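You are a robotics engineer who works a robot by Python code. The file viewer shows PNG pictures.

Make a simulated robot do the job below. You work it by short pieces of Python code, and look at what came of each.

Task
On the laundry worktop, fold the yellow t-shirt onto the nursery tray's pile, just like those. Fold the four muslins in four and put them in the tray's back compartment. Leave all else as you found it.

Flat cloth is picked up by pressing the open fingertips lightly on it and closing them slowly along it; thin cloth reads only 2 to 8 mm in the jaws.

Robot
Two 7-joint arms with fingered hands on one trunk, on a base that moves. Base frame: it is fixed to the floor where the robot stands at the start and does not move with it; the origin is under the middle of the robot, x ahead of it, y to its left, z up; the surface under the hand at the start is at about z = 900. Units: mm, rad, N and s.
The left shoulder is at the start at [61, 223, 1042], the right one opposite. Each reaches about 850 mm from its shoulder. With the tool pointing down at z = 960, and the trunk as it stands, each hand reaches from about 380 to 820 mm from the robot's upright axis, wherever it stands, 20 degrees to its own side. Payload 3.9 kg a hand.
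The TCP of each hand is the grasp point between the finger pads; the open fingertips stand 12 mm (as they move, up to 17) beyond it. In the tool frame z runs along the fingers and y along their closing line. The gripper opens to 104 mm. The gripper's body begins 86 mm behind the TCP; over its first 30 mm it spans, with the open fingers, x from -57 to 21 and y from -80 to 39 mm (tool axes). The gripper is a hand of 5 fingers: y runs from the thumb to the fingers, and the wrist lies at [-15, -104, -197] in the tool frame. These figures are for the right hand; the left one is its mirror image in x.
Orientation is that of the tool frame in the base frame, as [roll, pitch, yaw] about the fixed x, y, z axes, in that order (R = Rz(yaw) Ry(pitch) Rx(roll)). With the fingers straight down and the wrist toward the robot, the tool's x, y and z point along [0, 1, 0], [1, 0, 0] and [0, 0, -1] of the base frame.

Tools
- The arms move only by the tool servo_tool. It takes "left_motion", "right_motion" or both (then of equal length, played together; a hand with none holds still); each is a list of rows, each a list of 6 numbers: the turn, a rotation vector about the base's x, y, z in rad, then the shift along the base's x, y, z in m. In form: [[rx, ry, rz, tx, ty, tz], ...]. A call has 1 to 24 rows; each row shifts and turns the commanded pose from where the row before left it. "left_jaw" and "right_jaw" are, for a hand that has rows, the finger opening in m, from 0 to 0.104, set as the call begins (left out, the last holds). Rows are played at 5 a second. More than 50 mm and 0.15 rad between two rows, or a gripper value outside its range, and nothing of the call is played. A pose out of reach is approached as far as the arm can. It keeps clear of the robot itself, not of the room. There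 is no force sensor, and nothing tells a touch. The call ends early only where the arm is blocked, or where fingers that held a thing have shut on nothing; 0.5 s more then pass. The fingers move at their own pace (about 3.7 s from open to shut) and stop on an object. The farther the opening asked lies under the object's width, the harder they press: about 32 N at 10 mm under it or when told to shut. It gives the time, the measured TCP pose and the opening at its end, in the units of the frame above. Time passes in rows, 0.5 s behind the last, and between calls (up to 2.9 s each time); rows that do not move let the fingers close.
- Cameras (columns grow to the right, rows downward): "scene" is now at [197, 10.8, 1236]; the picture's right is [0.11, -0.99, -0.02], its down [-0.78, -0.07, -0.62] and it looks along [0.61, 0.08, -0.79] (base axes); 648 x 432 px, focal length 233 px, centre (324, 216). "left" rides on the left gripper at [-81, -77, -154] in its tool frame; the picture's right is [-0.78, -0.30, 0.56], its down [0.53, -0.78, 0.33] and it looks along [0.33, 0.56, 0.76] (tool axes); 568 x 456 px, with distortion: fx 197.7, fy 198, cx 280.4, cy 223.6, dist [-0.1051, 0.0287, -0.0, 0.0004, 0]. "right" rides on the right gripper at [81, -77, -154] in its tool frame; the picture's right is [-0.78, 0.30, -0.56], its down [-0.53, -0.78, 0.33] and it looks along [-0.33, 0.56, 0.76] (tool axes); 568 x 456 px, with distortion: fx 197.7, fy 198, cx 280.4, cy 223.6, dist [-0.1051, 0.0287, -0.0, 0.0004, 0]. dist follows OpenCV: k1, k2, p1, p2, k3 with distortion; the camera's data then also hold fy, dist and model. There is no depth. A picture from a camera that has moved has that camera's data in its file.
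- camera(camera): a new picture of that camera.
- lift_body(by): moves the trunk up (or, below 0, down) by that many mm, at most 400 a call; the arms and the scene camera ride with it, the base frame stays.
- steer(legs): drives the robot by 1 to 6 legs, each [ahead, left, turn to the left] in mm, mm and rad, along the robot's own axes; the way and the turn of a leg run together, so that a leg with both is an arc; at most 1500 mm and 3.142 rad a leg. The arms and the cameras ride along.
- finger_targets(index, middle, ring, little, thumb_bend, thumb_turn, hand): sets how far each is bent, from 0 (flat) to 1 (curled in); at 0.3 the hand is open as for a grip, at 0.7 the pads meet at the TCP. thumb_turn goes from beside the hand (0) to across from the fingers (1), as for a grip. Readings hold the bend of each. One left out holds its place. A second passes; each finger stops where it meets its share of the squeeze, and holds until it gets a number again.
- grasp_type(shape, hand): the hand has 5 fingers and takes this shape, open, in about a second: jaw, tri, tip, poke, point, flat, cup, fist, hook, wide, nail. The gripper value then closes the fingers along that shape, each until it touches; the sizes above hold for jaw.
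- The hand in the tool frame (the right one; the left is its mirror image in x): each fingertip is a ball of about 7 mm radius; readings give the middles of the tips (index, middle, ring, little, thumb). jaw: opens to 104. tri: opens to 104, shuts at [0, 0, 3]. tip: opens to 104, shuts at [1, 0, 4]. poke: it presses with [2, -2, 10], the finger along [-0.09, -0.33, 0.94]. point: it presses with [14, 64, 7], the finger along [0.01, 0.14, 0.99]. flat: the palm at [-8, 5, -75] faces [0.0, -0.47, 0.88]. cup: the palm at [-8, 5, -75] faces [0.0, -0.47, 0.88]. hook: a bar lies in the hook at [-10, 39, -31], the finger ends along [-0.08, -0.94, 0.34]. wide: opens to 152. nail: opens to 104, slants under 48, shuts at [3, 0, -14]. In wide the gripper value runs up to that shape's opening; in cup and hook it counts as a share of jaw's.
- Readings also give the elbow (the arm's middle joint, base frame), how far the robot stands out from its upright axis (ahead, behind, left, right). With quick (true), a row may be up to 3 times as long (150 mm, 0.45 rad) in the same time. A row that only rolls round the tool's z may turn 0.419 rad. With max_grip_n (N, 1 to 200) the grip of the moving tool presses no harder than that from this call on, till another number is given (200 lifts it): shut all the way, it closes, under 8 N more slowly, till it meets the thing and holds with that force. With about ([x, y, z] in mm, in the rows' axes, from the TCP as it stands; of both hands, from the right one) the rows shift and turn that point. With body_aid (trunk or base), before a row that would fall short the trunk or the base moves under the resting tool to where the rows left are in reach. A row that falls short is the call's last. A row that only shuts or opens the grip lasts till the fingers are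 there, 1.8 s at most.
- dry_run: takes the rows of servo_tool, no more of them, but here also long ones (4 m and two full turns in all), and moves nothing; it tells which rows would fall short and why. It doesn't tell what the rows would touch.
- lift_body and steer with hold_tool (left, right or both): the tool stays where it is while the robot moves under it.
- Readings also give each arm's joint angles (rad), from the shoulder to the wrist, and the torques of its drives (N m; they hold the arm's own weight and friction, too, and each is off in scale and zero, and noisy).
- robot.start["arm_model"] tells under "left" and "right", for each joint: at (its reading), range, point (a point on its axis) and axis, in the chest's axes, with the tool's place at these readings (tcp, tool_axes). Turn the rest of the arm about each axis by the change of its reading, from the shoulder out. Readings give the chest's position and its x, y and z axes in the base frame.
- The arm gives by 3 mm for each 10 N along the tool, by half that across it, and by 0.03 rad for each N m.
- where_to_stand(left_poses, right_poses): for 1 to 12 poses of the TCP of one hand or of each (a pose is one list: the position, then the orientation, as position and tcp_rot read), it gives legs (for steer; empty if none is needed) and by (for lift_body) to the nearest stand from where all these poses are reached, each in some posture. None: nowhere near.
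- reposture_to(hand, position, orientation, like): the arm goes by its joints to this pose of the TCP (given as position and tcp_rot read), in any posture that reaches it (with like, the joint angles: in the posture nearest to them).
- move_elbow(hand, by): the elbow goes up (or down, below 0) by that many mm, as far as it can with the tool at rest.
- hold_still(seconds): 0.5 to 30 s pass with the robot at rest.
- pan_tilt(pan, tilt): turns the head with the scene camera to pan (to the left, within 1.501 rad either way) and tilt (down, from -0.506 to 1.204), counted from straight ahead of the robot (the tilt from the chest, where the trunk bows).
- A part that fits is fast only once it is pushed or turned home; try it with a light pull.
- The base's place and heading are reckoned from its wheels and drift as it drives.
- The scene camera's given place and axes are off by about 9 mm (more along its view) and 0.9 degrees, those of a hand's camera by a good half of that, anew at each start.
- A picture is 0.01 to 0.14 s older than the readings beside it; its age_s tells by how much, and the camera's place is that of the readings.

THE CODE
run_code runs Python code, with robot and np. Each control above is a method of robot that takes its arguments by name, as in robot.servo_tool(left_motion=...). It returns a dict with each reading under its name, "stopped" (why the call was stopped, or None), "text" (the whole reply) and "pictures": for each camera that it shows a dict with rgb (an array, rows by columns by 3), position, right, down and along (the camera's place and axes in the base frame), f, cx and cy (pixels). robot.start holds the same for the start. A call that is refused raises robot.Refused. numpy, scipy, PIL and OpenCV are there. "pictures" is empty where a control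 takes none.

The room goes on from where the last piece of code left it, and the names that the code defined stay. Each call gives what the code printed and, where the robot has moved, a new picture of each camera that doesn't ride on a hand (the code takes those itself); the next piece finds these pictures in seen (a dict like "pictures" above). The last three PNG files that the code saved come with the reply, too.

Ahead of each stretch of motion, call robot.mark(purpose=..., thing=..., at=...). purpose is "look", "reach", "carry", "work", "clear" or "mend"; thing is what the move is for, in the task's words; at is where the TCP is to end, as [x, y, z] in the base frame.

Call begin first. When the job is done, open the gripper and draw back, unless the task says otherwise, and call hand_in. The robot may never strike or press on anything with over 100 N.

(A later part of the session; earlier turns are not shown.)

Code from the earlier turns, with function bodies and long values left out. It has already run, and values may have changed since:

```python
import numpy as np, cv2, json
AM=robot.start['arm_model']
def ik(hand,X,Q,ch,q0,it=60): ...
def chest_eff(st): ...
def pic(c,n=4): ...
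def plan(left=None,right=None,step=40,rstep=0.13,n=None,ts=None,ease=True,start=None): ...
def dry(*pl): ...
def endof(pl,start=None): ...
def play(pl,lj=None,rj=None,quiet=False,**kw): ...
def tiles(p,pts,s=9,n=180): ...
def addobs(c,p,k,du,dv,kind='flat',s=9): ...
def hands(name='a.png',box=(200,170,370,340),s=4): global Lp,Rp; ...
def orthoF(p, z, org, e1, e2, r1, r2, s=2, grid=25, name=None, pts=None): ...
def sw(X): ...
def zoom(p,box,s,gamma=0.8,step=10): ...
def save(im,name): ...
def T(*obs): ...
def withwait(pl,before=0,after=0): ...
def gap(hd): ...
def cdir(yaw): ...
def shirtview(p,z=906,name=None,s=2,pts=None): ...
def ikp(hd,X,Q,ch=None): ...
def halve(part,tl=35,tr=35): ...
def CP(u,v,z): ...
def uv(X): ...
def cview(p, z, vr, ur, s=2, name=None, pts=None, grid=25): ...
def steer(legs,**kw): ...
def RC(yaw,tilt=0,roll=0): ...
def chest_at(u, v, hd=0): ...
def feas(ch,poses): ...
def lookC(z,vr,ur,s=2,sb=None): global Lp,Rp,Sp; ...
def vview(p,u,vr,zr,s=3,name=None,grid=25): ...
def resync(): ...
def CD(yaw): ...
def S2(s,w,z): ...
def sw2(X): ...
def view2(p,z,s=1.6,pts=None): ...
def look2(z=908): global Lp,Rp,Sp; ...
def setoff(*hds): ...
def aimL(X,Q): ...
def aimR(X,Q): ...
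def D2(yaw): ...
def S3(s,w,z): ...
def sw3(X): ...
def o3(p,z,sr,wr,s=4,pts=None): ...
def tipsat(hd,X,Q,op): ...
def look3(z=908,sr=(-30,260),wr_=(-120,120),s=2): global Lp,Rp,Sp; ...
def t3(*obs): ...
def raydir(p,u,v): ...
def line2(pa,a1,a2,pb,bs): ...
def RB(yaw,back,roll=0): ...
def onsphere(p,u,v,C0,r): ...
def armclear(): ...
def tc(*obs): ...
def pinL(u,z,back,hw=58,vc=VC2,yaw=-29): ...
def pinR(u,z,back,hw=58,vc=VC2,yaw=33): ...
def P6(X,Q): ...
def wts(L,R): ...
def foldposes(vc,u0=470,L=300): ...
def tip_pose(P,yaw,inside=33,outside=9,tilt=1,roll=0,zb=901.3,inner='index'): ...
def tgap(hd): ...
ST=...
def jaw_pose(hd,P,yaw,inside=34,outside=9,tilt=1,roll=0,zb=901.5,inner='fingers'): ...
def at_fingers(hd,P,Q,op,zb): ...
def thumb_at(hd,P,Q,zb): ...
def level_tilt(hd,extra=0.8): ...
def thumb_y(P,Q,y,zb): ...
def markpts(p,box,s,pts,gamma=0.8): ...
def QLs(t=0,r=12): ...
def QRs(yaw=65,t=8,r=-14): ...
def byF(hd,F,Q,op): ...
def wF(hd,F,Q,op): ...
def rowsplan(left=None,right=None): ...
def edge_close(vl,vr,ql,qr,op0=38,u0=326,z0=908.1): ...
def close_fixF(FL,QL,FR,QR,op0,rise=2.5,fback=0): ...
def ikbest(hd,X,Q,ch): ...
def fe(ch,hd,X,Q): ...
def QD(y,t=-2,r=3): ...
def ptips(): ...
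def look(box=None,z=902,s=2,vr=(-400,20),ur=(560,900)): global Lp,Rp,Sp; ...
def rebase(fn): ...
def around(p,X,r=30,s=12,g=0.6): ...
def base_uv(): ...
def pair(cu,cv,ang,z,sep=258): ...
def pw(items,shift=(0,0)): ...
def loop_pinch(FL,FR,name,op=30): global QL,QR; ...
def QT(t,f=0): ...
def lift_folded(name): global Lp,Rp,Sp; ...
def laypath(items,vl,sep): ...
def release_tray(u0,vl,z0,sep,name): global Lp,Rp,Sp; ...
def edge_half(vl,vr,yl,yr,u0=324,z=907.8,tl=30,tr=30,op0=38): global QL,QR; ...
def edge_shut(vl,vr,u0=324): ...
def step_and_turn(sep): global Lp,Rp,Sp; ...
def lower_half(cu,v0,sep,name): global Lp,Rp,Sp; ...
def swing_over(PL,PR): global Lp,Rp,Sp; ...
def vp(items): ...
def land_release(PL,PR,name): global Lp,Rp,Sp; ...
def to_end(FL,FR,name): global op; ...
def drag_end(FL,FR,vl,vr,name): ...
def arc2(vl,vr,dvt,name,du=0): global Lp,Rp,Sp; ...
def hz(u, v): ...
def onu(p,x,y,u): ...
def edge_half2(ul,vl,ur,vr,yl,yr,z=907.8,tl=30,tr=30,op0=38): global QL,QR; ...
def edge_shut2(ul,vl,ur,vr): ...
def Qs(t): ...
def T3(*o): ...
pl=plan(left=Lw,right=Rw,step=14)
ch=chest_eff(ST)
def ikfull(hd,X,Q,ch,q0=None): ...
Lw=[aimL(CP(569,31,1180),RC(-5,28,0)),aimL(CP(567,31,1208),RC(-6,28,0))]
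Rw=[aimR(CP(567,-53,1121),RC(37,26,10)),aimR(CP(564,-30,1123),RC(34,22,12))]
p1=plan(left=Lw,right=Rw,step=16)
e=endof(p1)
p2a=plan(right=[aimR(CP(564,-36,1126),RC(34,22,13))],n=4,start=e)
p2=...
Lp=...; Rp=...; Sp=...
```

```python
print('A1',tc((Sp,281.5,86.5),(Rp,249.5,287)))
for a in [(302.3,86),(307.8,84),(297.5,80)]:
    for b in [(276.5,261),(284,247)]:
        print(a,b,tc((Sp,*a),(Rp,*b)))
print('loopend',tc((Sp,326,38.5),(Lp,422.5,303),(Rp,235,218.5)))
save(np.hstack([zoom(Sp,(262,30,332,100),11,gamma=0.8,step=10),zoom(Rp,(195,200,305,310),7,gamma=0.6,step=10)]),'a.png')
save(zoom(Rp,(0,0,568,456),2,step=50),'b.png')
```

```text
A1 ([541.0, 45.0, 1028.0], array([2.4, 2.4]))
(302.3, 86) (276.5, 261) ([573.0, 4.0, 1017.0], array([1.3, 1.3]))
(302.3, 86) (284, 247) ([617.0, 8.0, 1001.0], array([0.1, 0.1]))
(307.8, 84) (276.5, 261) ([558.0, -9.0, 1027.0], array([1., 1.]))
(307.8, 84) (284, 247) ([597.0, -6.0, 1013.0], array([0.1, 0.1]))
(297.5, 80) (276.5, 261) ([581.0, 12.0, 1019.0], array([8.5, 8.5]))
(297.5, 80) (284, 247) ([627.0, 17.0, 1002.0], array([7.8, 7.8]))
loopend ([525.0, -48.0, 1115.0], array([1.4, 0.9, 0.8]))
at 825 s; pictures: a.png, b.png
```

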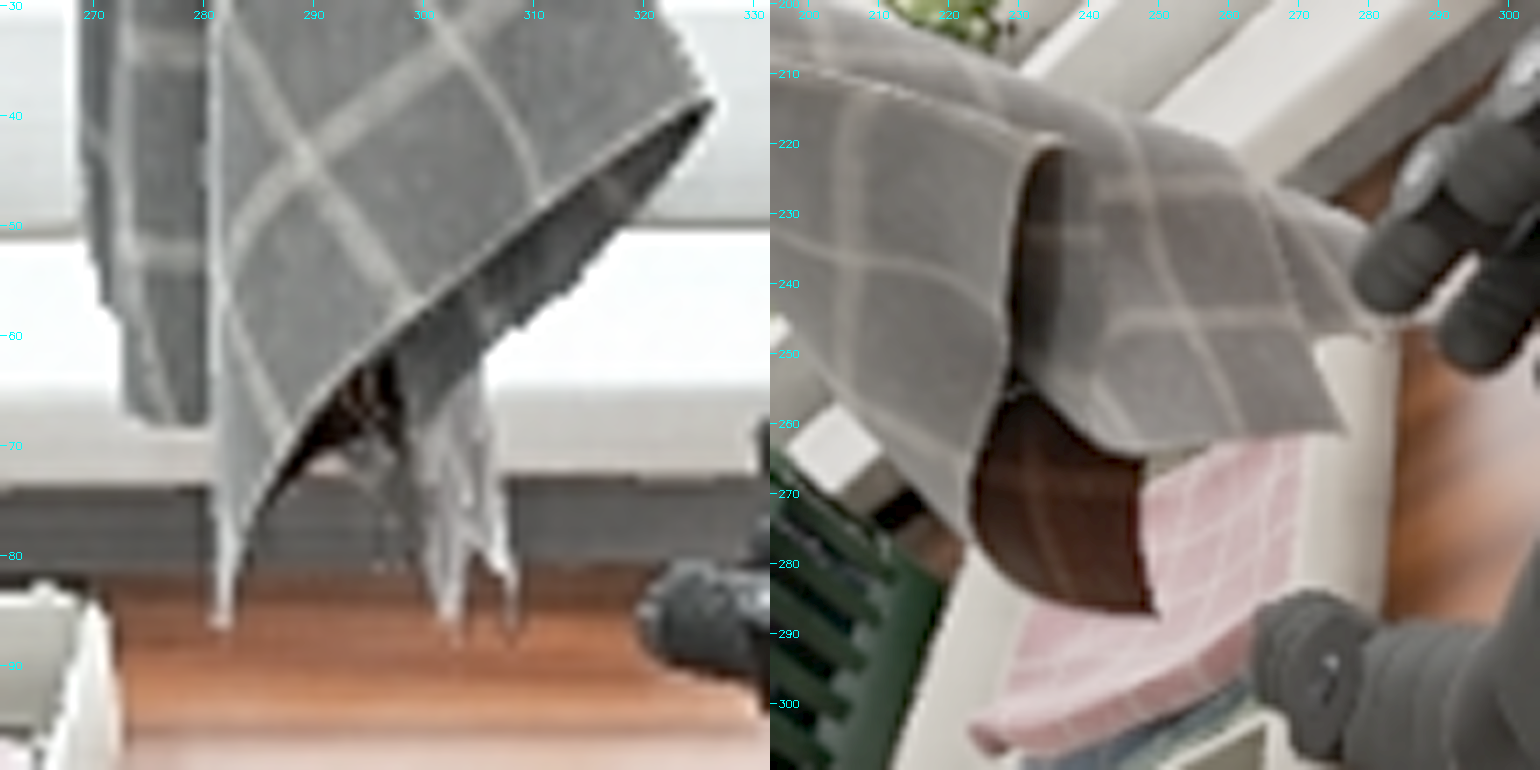

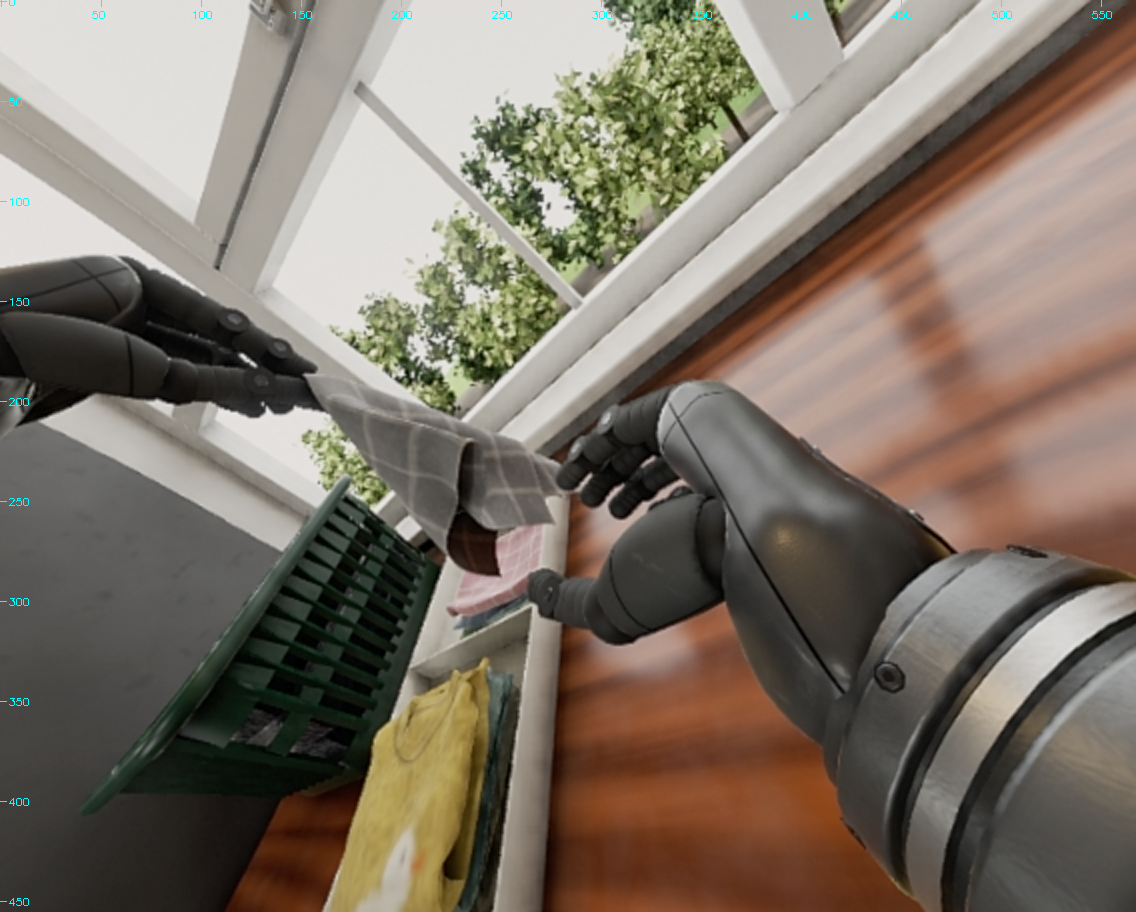

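```python
QRb=RC(-19,20,85)
pl=plan(left=[aimL(CP(505,31,1208),RC(45,28,0))],right=[aimR(CP(436,-36,1046),QRb)],step=18,rstep=0.09)
if dry(pl):
    play(withwait(pl,after=2),rj=30);setoff();print(gap('left'),gap('right'),uv(np.array(ST['right_elbow'],float)));ptips()
    Sp=pic('scene',8);Lp=pic('left',8);Rp=pic('right',8)
    save(np.hstack([zoom(Sp,(245,20,375,150),6,gamma=0.6,step=10),zoom(Rp,(180,150,336,306),5,gamma=0.55,step=10)]),'a.png')
    save(zoom(Lp,(260,200,460,400),4.5,gamma=0.55,step=10),'b.png')
```

```text
DRY 12 rows: every row is in reach
left pos [ 475.2  173.9 1207.7] err [-7.5  9.9  0.1] rot err [ 1.1 -0.3 -0.6] yaw 61 w 0.0 tipz [1199.5 1199.3 1200.9 1212.5 1194.3] q [ 2.47 -0.11 -1.95  0.79  1.2  -1.71  1.39]
right pos [ 428.8   88.4 1046.6] err [-7.2  9.6  1.6] rot err [-0.4 -0.  -1.4] yaw -24 w 29.6 tipz [1045.8 1028.8 1012.7  998.  1039. ] q [ 1.35  0.46 -1.13  2.08 -0.04 -1.32  2.64]
clock 828.7 stopped None
OFF {'left': array([ 7.5, -9.9, -0.1]), 'right': array([ 7.2, -9.6, -1.6])}
[11.8  8. ] [45.9 45.3] [ 185. -399.  932.]
left [[513.2, 34.4, 1206.5], [499.9, 41.9, 1206.3], [484.9, 51.3, 1207.9], [472.4, 59.4, 1219.5], [502.6, 30.0, 1201.3]]
right [[456.6, -47.9, 1052.8], [455.7, -48.8, 1035.8], [453.4, -54.3, 1019.7], [444.9, -65.6, 1005.0], [419.7, -20.6, 1046.0]]
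at 830 s; pictures: scene, a.png, b.png
```

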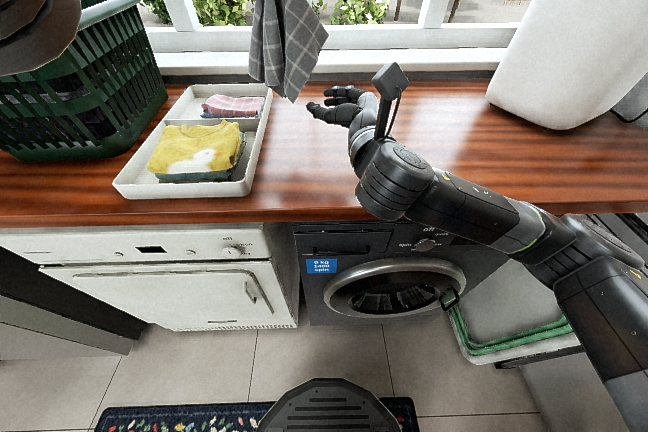

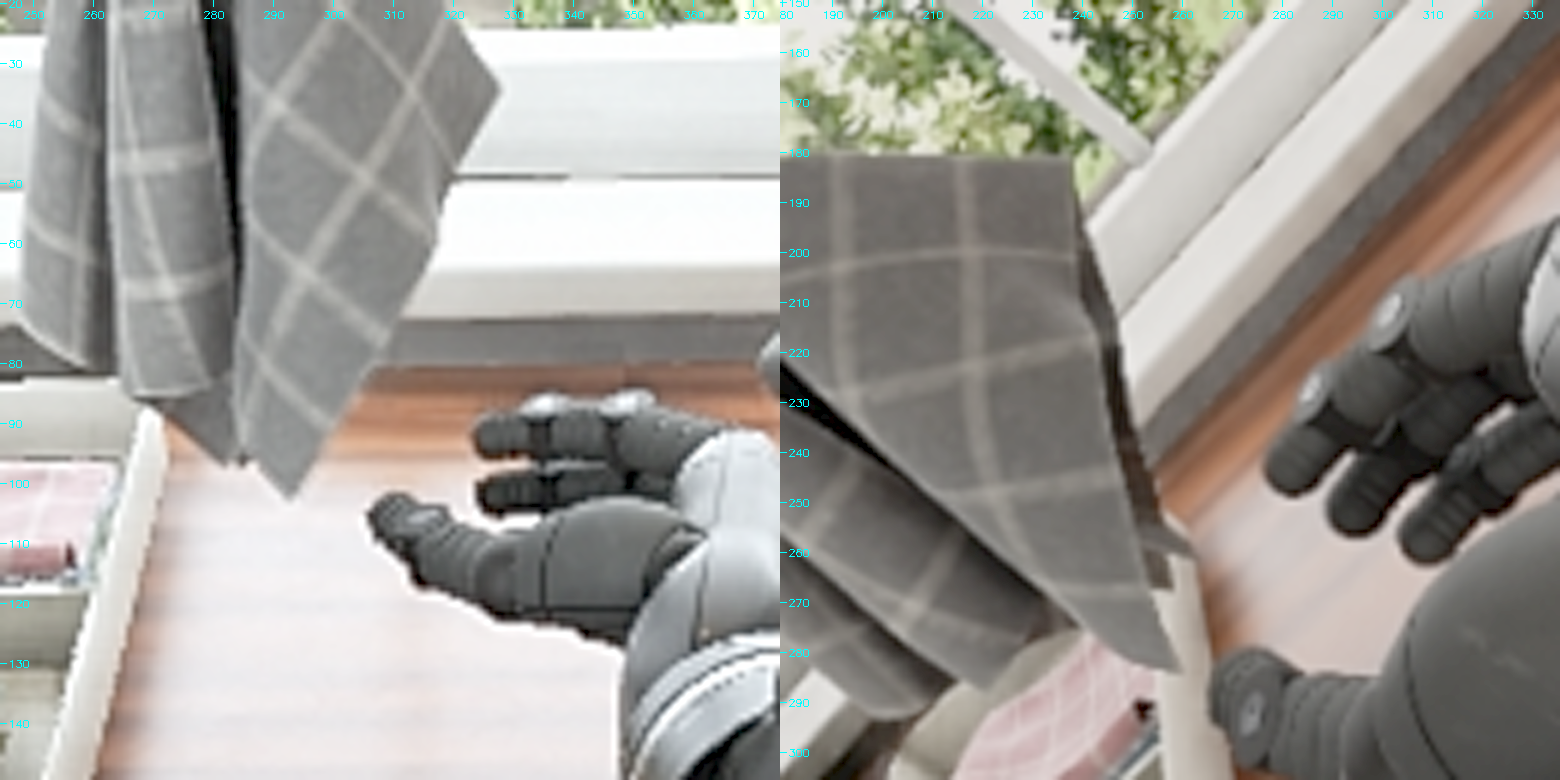

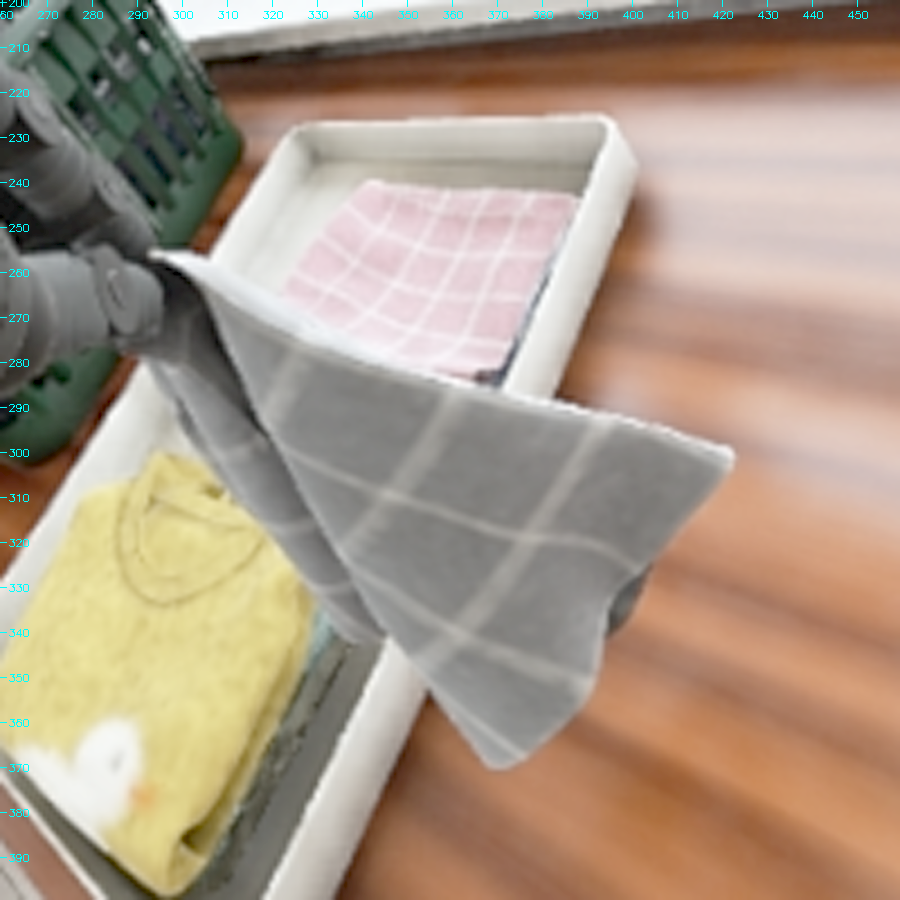

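```python
print('A1',tc((Sp,292.7,102.5),(Rp,259.5,283.7)))
print('h1',tc((Sp,299.5,92.7),(Rp,253,267.5)))
print('h2',tc((Sp,309,76.5),(Rp,247.5,247),(Lp,374.5,368)))
print('h3',tc((Sp,317,59),(Rp,243,217),(Lp,389.5,352.5)))
print('x22',tc((Sp,293.5,63),(Rp,219.5,248)))
print('x12',tc((Sp,286,79),(Rp,228,268)))
print('others',[tc((Sp,283.5,97),(Rp,*b)) for b in [(263,261.5),(258,267)]])
save(np.hstack([zoom(Sp,(272,55,322,110),14,gamma=0.9,step=5),zoom(Rp,(215,235,270,290),14,gamma=0.8,step=5)]),'a.png')
```

```text
A1 ([475.0, 17.0, 1026.0], array([1., 1.]))
h1 ([473.0, 2.0, 1047.0], array([0.8, 0.8]))
h2 ([475.0, -15.0, 1071.0], array([1.9, 2.1, 0.5]))
h3 ([493.0, -32.0, 1092.0], array([1.4, 1. , 0.4]))
x22 ([480.0, 9.0, 1091.0], array([0.6, 0.6]))
x12 ([481.0, 25.0, 1067.0], array([0.1, 0.1]))
others [([622.0, 57.0, 971.0], array([1.7, 1.7])), ([574.0, 49.0, 993.0], array([0.7, 0.7]))]
at 830 s; pictures: a.png
```

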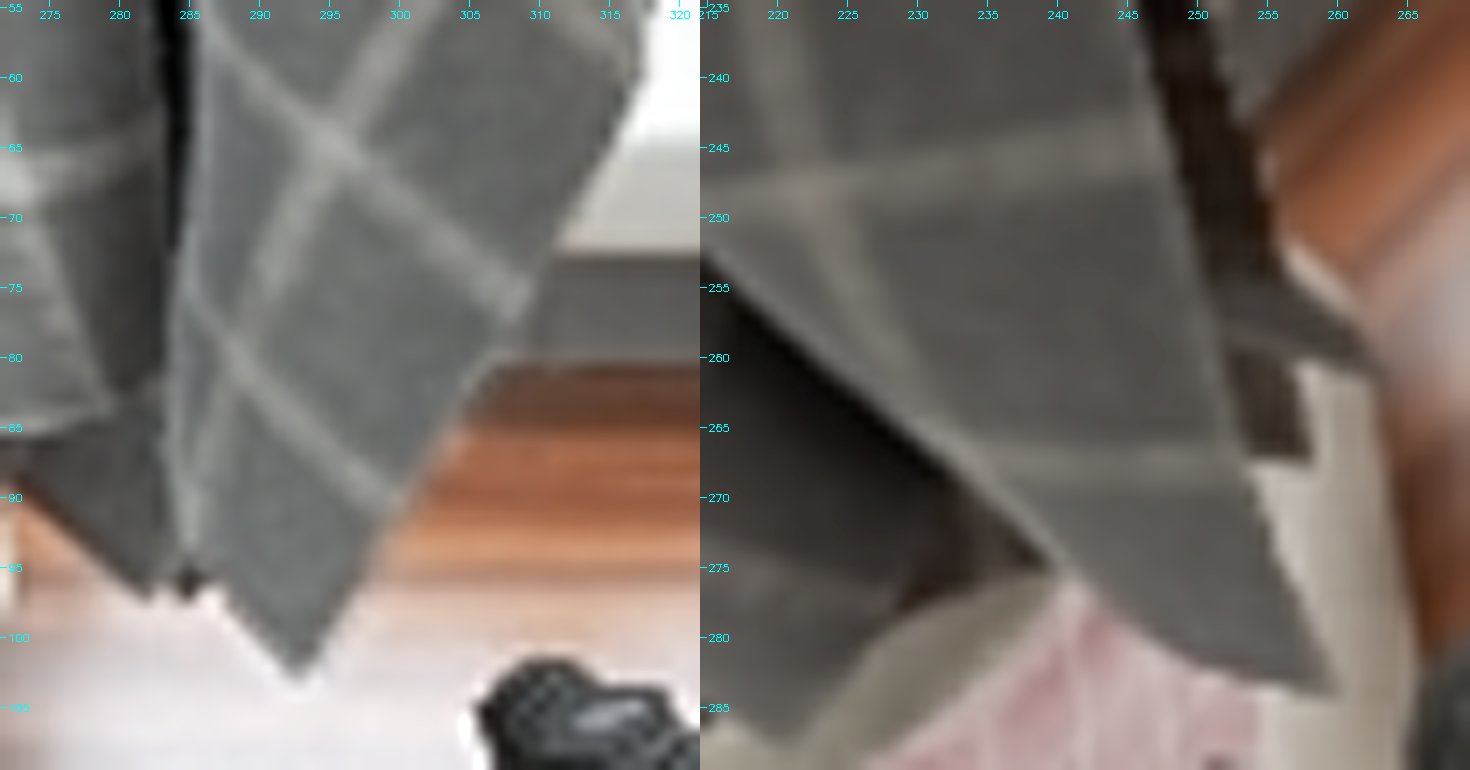

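```python
QRb=RC(-7,20,85)
pl=plan(right=[aimR(CP(470,-26,1050),QRb),aimR(CP(474,17,1051),QRb)],step=14)
if dry(pl):
    play(withwait(pl,after=1),rj=34);print(gap('left'),gap('right'),uv(np.array(ST['right_elbow'],float)));ptips()
    Sp=pic('scene',6);Lp=pic('left',6);Rp=pic('right',6)
    save(np.hstack([zoom(Sp,(245,20,375,150),6,gamma=0.6,step=10),zoom(Rp,(190,170,346,326),5,gamma=0.55,step=10)]),'a.png')
```

```text
DRY 7 rows: every row is in reach
left pos [ 475.7  173.8 1207.5] err [-7.   9.8 -0.1] rot err [ 1.1 -0.3 -0.6] yaw 61 w 0.0 tipz [1199.3 1199.1 1200.7 1212.3 1194.1] q [ 2.46 -0.11 -1.95  0.79  1.2  -1.71  1.39]
right pos [ 449.3  150.8 1051.2] err [-7.6  9.5  1.8] rot err [-0.3 -0.2 -1.4] yaw -12 w 32.8 tipz [1050.6 1033.9 1018.1 1003.9 1043.6] q [ 1.39  0.39 -1.12  1.84  0.08 -0.97  2.57]
clock 831.6 stopped None
[11.8  8. ] [49.3 49.5] [ 197. -377.  941.]
left [[513.6, 34.2, 1206.3], [500.4, 41.7, 1206.1], [485.4, 51.1, 1207.7], [472.8, 59.1, 1219.3], [503.1, 29.8, 1201.1]]
right [[496.6, 9.4, 1057.6], [496.8, 8.3, 1040.9], [495.5, 2.3, 1025.1], [491.0, -9.3, 1010.9], [453.0, 32.0, 1050.6]]
at 832 s; pictures: scene, a.png
```

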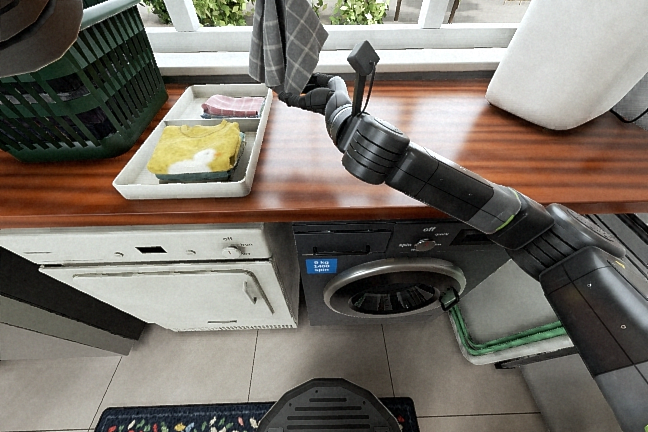

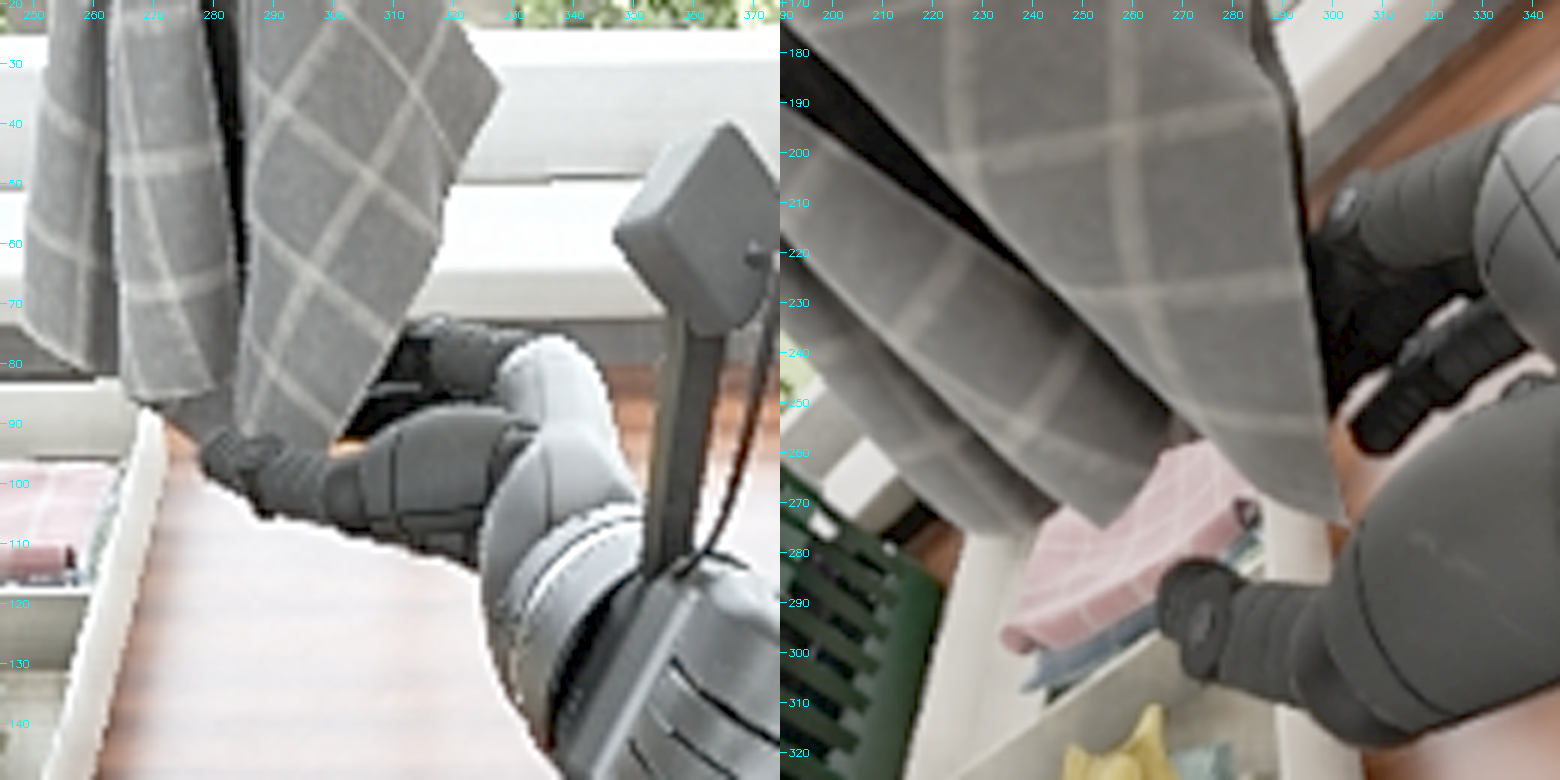

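```python
play(withwait(rowsplan(right=[aimR(CP(474,17,1051),QRb)]),after=6),rj=0,max_grip_n=14);print(gap('left'),gap('right'));ptips()
Sp=pic('scene',6);Lp=pic('left',6);Rp=pic('right',6)
save(np.hstack([zoom(Sp,(245,20,375,150),6,gamma=0.6,step=10),zoom(Rp,(190,170,346,326),5,gamma=0.55,step=10)]),'a.png')
```

```text
left pos [ 475.7  174.  1207.5] err [-7.  10.  -0.1] rot err [ 1.1 -0.3 -0.6] yaw 61 w 0.0 tipz [1199.3 1199.1 1200.7 1212.3 1194.1] q [ 2.46 -0.11 -1.95  0.79  1.2  -1.71  1.39]
right pos [ 449.4  150.8 1050.6] err [-7.5  9.5  1.2] rot err [-0.3 -0.2 -1.4] yaw -12 w 0.0 tipz [1051.  1031.7 1016.8 1002.8 1044.3] q [ 1.39  0.39 -1.12  1.84  0.07 -0.97  2.57]
clock 834.3 stopped None
[11.8  8. ] [11.1  8.7]
left [[513.7, 34.4, 1206.3], [500.5, 41.9, 1206.1], [485.4, 51.2, 1207.7], [472.9, 59.3, 1219.3], [503.1, 30.0, 1201.1]]
right [[479.3, 20.0, 1058.0], [476.7, 18.9, 1038.7], [473.1, 14.6, 1023.8], [468.3, 2.4, 1009.8], [468.8, 23.6, 1051.3]]
at 838 s; pictures: scene, a.png
```

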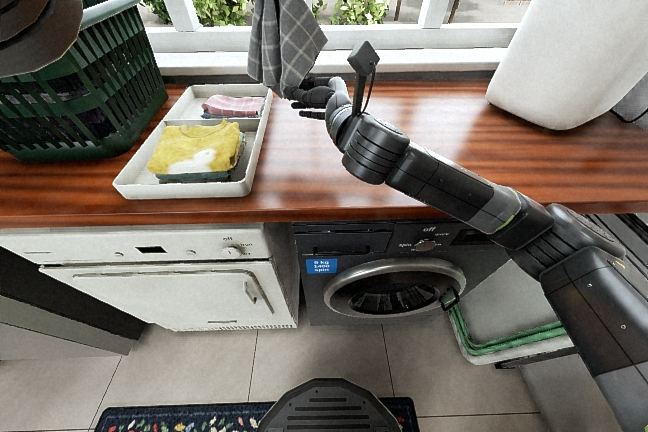

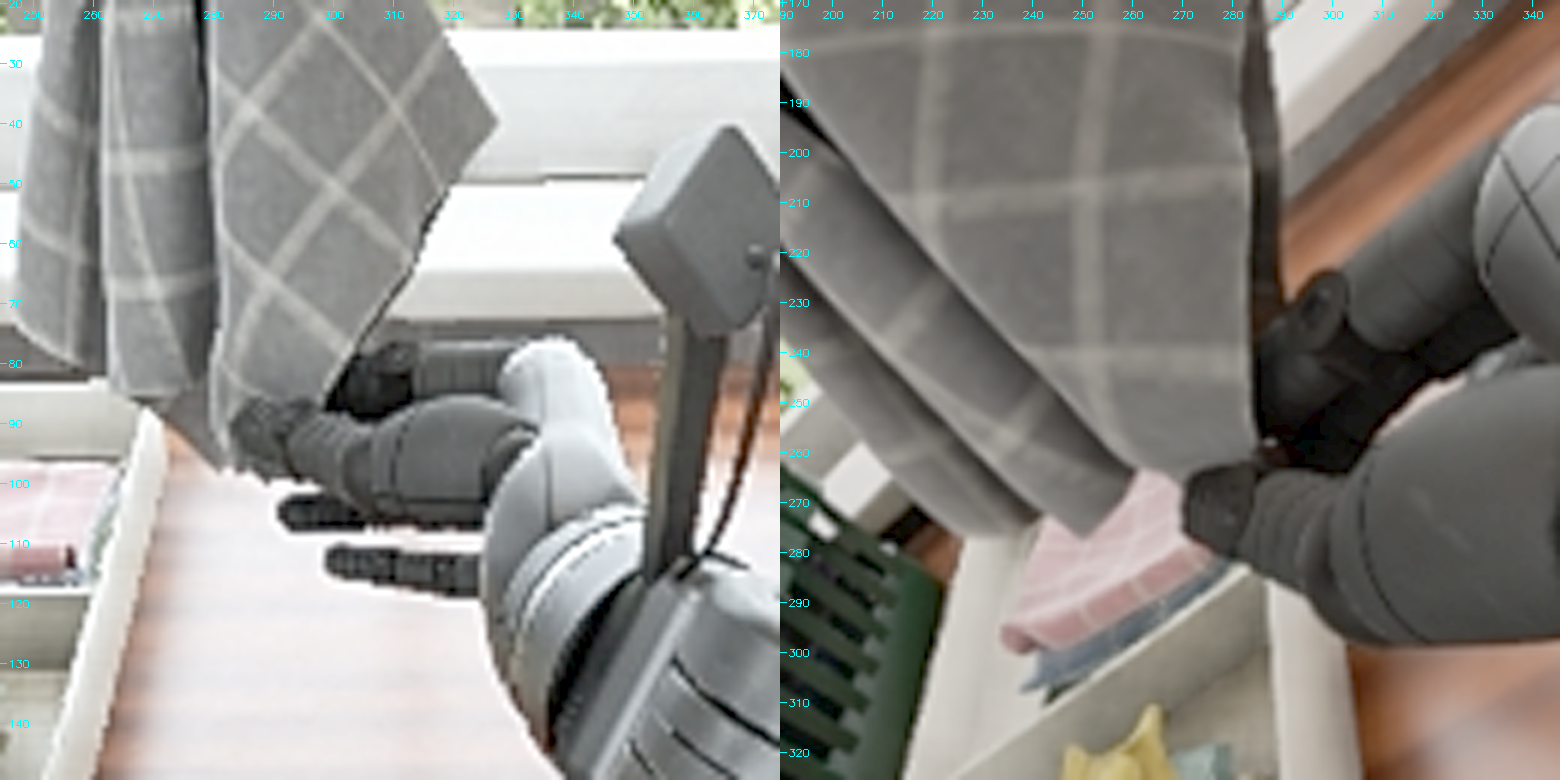

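```python
Lw=[aimL(CP(505,35,1200),RC(12,26,0)),aimL(CP(505,12,1190),RC(-15,24,0)),aimL(CP(505,-25,1200),RC(-28,22,-8))]
Rw=[aimR(CP(482,-70,1100),RC(-4,21,66)),aimR(CP(498,-136,1205),RC(2,23,38)),aimR(CP(508,-132,1305),RC(10,26,12))]
for l,r_ in zip(Lw,Rw):
    cl=l[0]+l[1]@[-81,-77,-154];cr=r_[0]+r_[1]@[81,-77,-154];print(np.linalg.norm(l[0]-r_[0]).round(),np.linalg.norm(cl-cr).round(),uv(cl),uv(cr),uv(l[0]+l[1]@[15,-104,-197]),uv(r_[0]+r_[1]@[-15,-104,-197]))
pl=plan(left=Lw,right=Rw,step=22,rstep=0.11)
print(dry(pl))
```

```text
148.0 111.0 [ 392.  -84. 1305.] [ 354. -145. 1220.] [3.300e+02 1.000e+00 1.331e+03] [ 309. -209. 1144.]
148.0 121.0 [ 360.  -43. 1299.] [ 371. -157. 1341.] [ 344.   60. 1328.] [ 333. -252. 1305.]
149.0 125.0 [ 365.  -33. 1324.] [ 368. -110. 1423.] [ 375.   74. 1340.] [ 342. -216. 1429.]
DRY 19 rows: every row is in reach
True
at 841 s; pictures: scene
```

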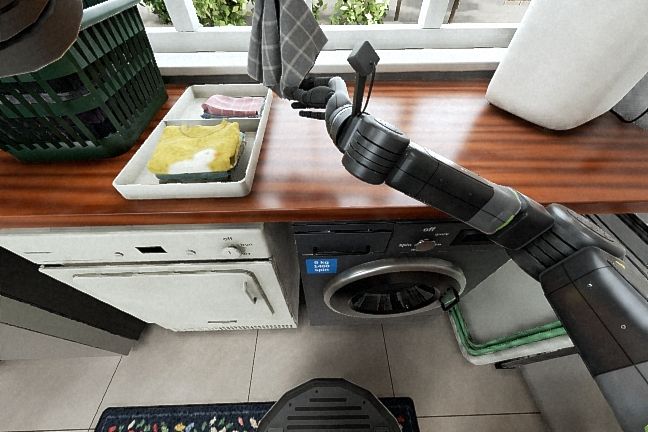

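```python
robot.mark(purpose='mend',thing='grey muslin',at=CP(508,-132,1305).tolist())
play(pl);setoff();print(gap('left'),gap('right'))
Sp=pic('scene',4);Lp=pic('left',4);Rp=pic('right',4)
save(np.hstack([zoom(Lp,(150,0,568,400),1.9,gamma=0.65,step=50),zoom(Rp,(100,100,400,400),2.5333,gamma=0.65,step=50)]),'b.png')
```

```text
left pos [ 490.9  118.7 1200.4] err [-7.9  9.2  0.5] rot err [-0.2 -1.2 -0.1] yaw -8 w 0.0 tipz [1190.7 1189.1 1189.7 1199.4 1187.1] q [ 2.26  0.38 -1.47  1.14  1.61 -1.    0.48]
right pos [ 524.4   17.2 1305.3] err [-7.4  9.1  1.9] rot err [ 0.  -1.2 -0.3] yaw 21 w 0.0 tipz [1296.9 1293.  1292.8 1300.5 1293.1] q [ 2.35  0.33 -1.28  0.96  1.32 -1.25  0.66]
clock 845.8 stopped None
OFF {'left': array([ 7.9, -9.2, -0.5]), 'right': array([ 7.4, -9.1, -1.9])}
[10.8  8.7] [9.6 7.2]
at 846 s; pictures: scene, b.png
```

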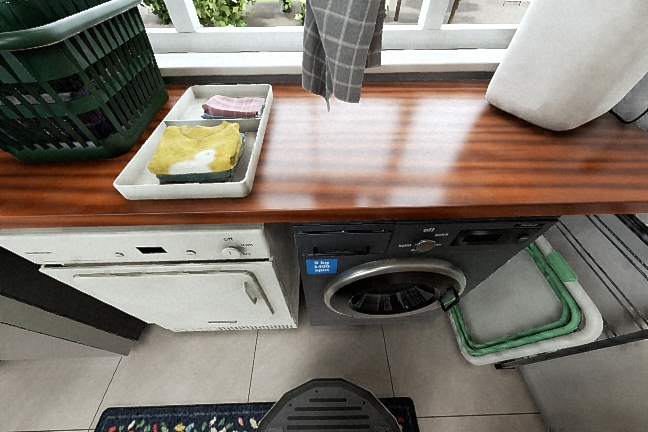

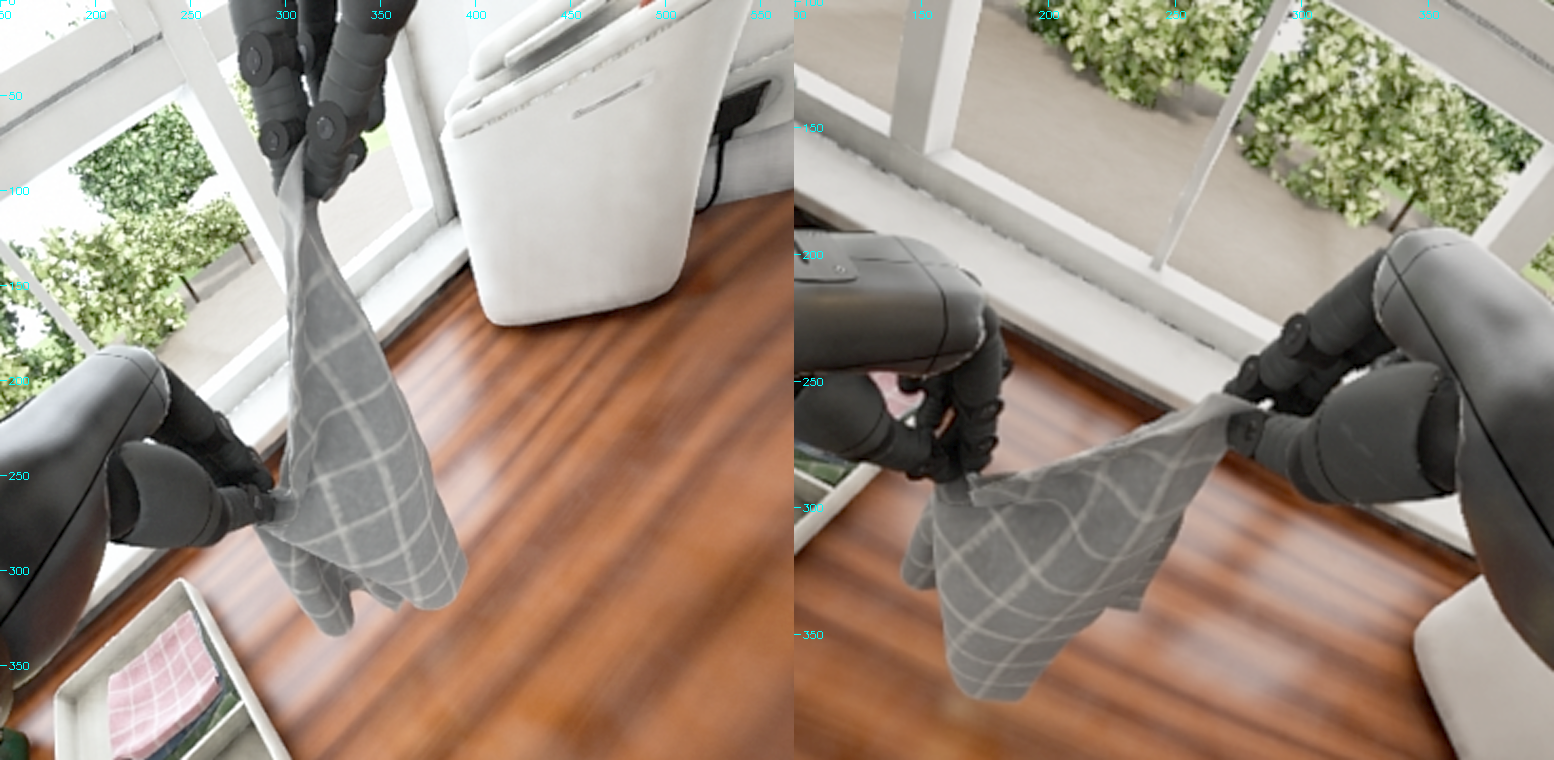

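```python
p1=plan(left=[aimL(CP(505,-45,1172),RC(-26,22,-14))],n=4,ease=False)
p2=plan(left=[aimL(CP(490,-12,1160),RC(-16,21,-35)),aimL(CP(465,0,1075),RC(0,20,-70))],step=22,rstep=0.12,start=endof(p1))
if dry(p1,p2):
    play(p1,lj=36,quiet=True)
    play(withwait(p2,after=2));setoff();print(gap('left'),gap('right'),uv(np.array(ST['left_elbow'],float)),armclear())
    Sp=pic('scene',6);Lp=pic('left',6);Rp=pic('right',6)
    save(np.hstack([zoom(Sp,(290,0,450,180),4.5,gamma=0.6,step=10),zoom(Lp,(230,60,500,330),3,gamma=0.55,step=20)]),'a.png')
    save(zoom(Rp,(150,200,350,400),4,gamma=0.55,step=10),'b.png')
```

```text
DRY 15 rows: every row is in reach
left pos [ 446.1  132.2 1074.8] err [-7.6  9.3  0.3] rot err [ 0.2 -1.   0.8] yaw 36 w 35.2 tipz [1075.7 1059.4 1046.2 1034.6 1064. ] q [ 1.76  0.81 -1.37  1.92  0.61 -0.68  2.29]
right pos [ 524.    17.9 1304.9] err [-7.8  9.8  1.5] rot err [-0.1 -1.1 -0.3] yaw 21 w 0.0 tipz [1296.5 1292.6 1292.5 1300.2 1292.7] q [ 2.35  0.33 -1.28  0.96  1.32 -1.25  0.66]
clock 851.0 stopped None
OFF {'left': array([ 7.6, -9.3, -0.3]), 'right': array([ 7.8, -9.8, -1.5])}
[50.5 50.9] [9.6 7.2] [ 146.  401. 1047.] (array([ 298.,  143., 1109.]), array([ 146.,  401., 1047.]), 307)
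at 854 s; pictures: scene, a.png, b.png
```

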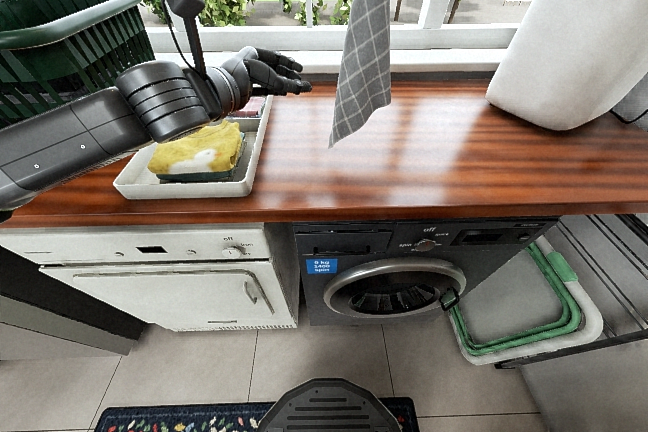

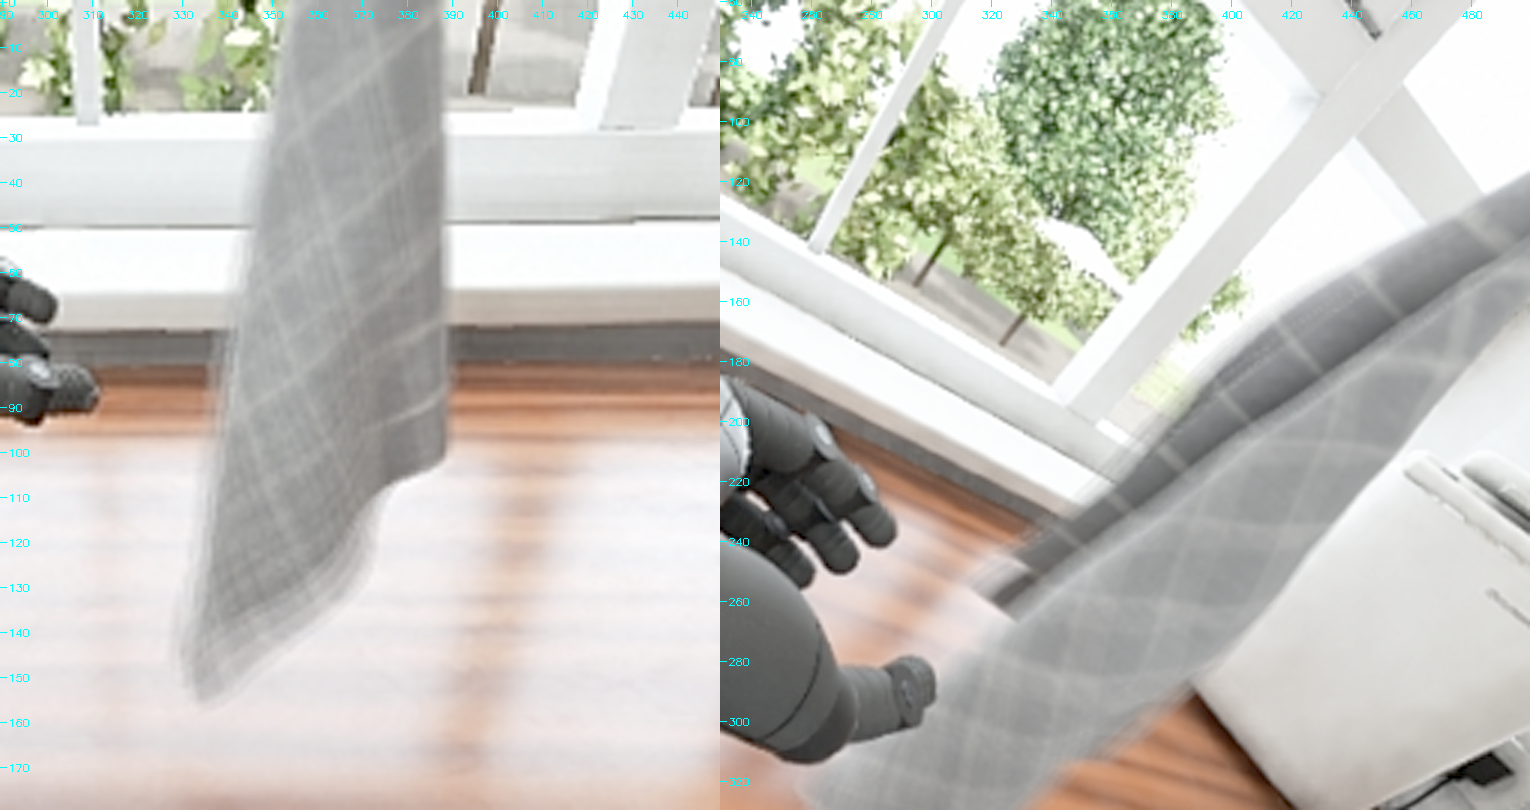

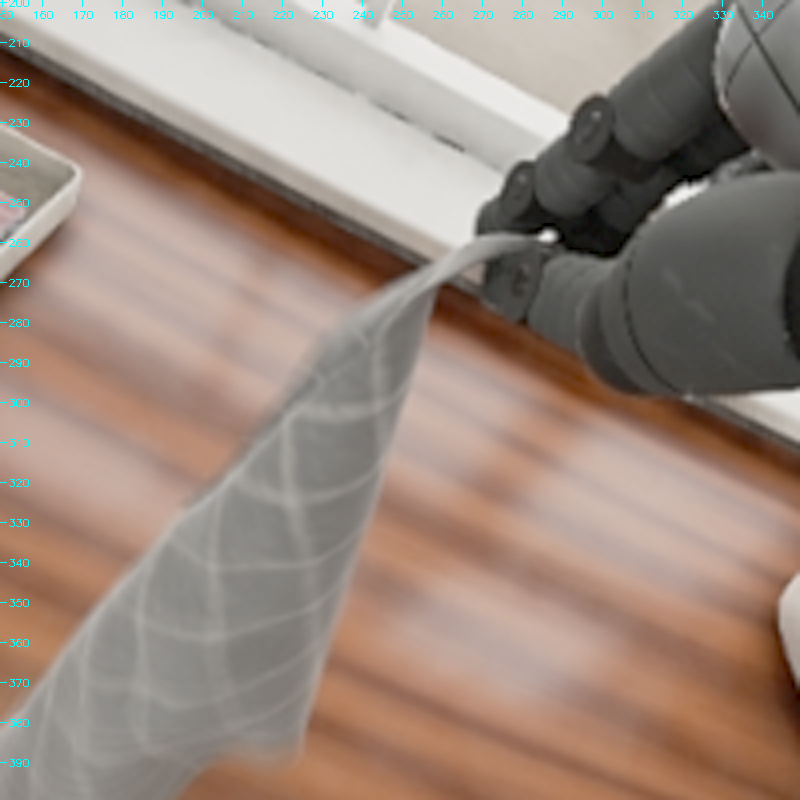

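```python
Sp=pic('scene',3);Lp=pic('left',3);Rp=pic('right',3)
save(np.hstack([zoom(Sp,(290,0,450,180),4.5,gamma=0.8,step=10),zoom(Lp,(240,100,510,370),3,gamma=0.8,step=20)]),'a.png')
save(zoom(Rp,(90,230,320,456),4,gamma=0.65,step=10),'b.png')
```

```text
at 854 s; pictures: a.png, b.png
```

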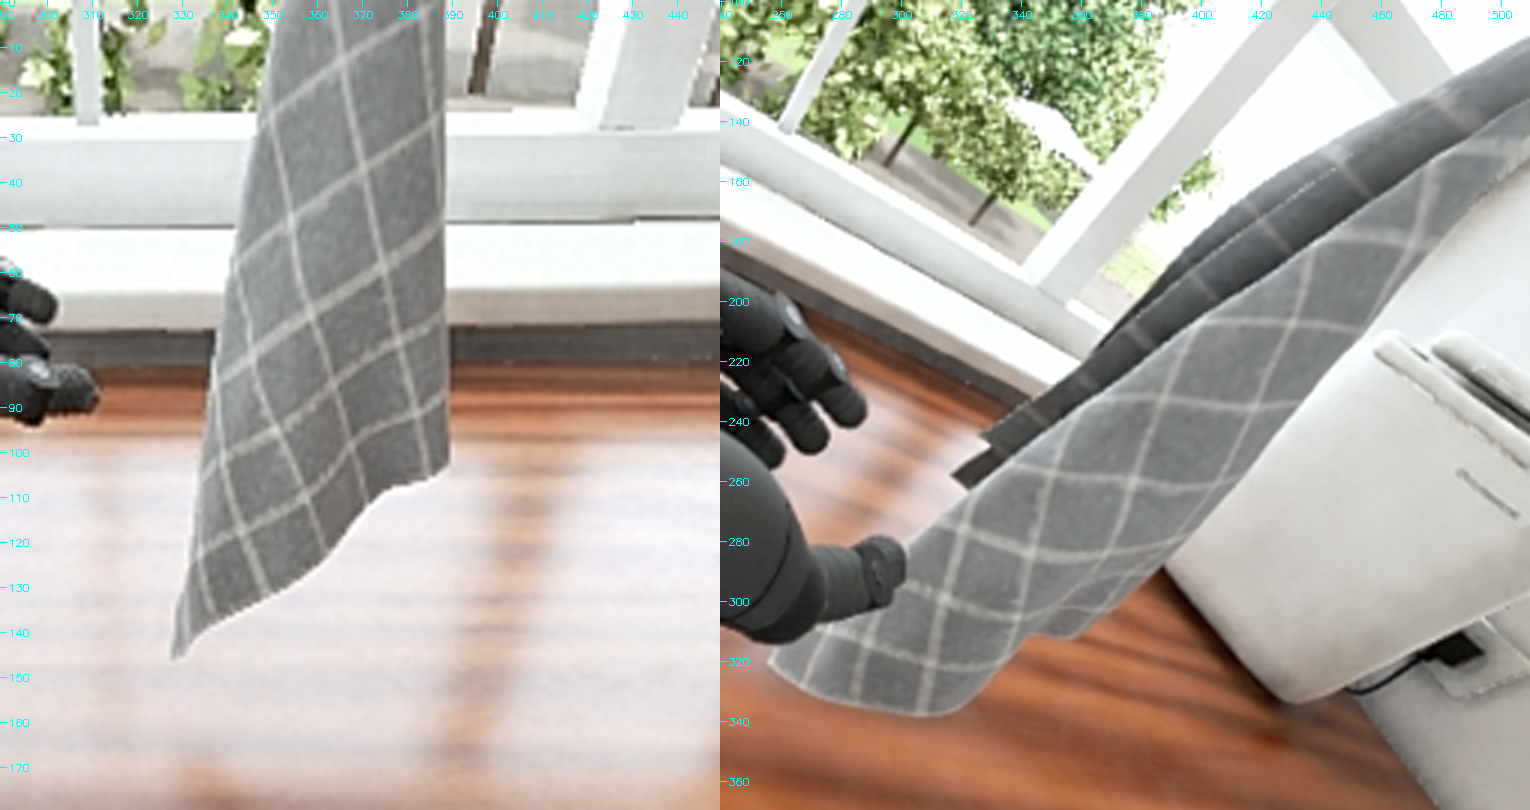

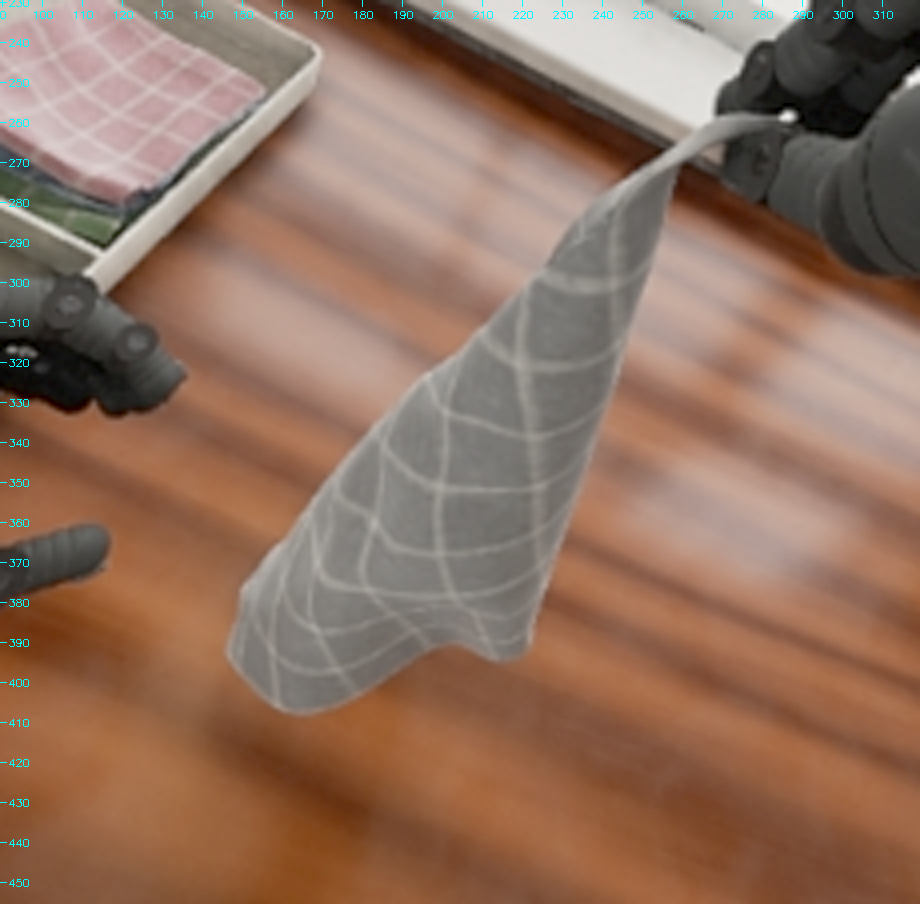

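```python
for y in (70,85,95):
    q=ikfull('right',CP(490,-150,1312),RC(y,24,8),chest_eff(ST));print(y,None if q is None else q.round(2))
pl=plan(right=[aimR(CP(490,-150,1312),RC(85,24,8))],rstep=0.10)
if dry(pl):
    play(withwait(pl,after=3));setoff();print(gap('right'))
    Sp=pic('scene',1);Lp=pic('left',1);Rp=pic('right',1)
```

```text
70 None
85 None
95 None
DRY 16 rows: right hand would fall short: row 9, 10, 11, 12, 13, 14 (row 9: joint 4 at its end (1 is at the shoulder); short by 3.0 mm and 0.105 rad; no clear posture reaches the last pose from here; it does with the base 200.0 mm ahead and 0.0 to the left; with body_aid the robot looks for a place from which the rows are in reach)
at 854 s; pictures: scene
```

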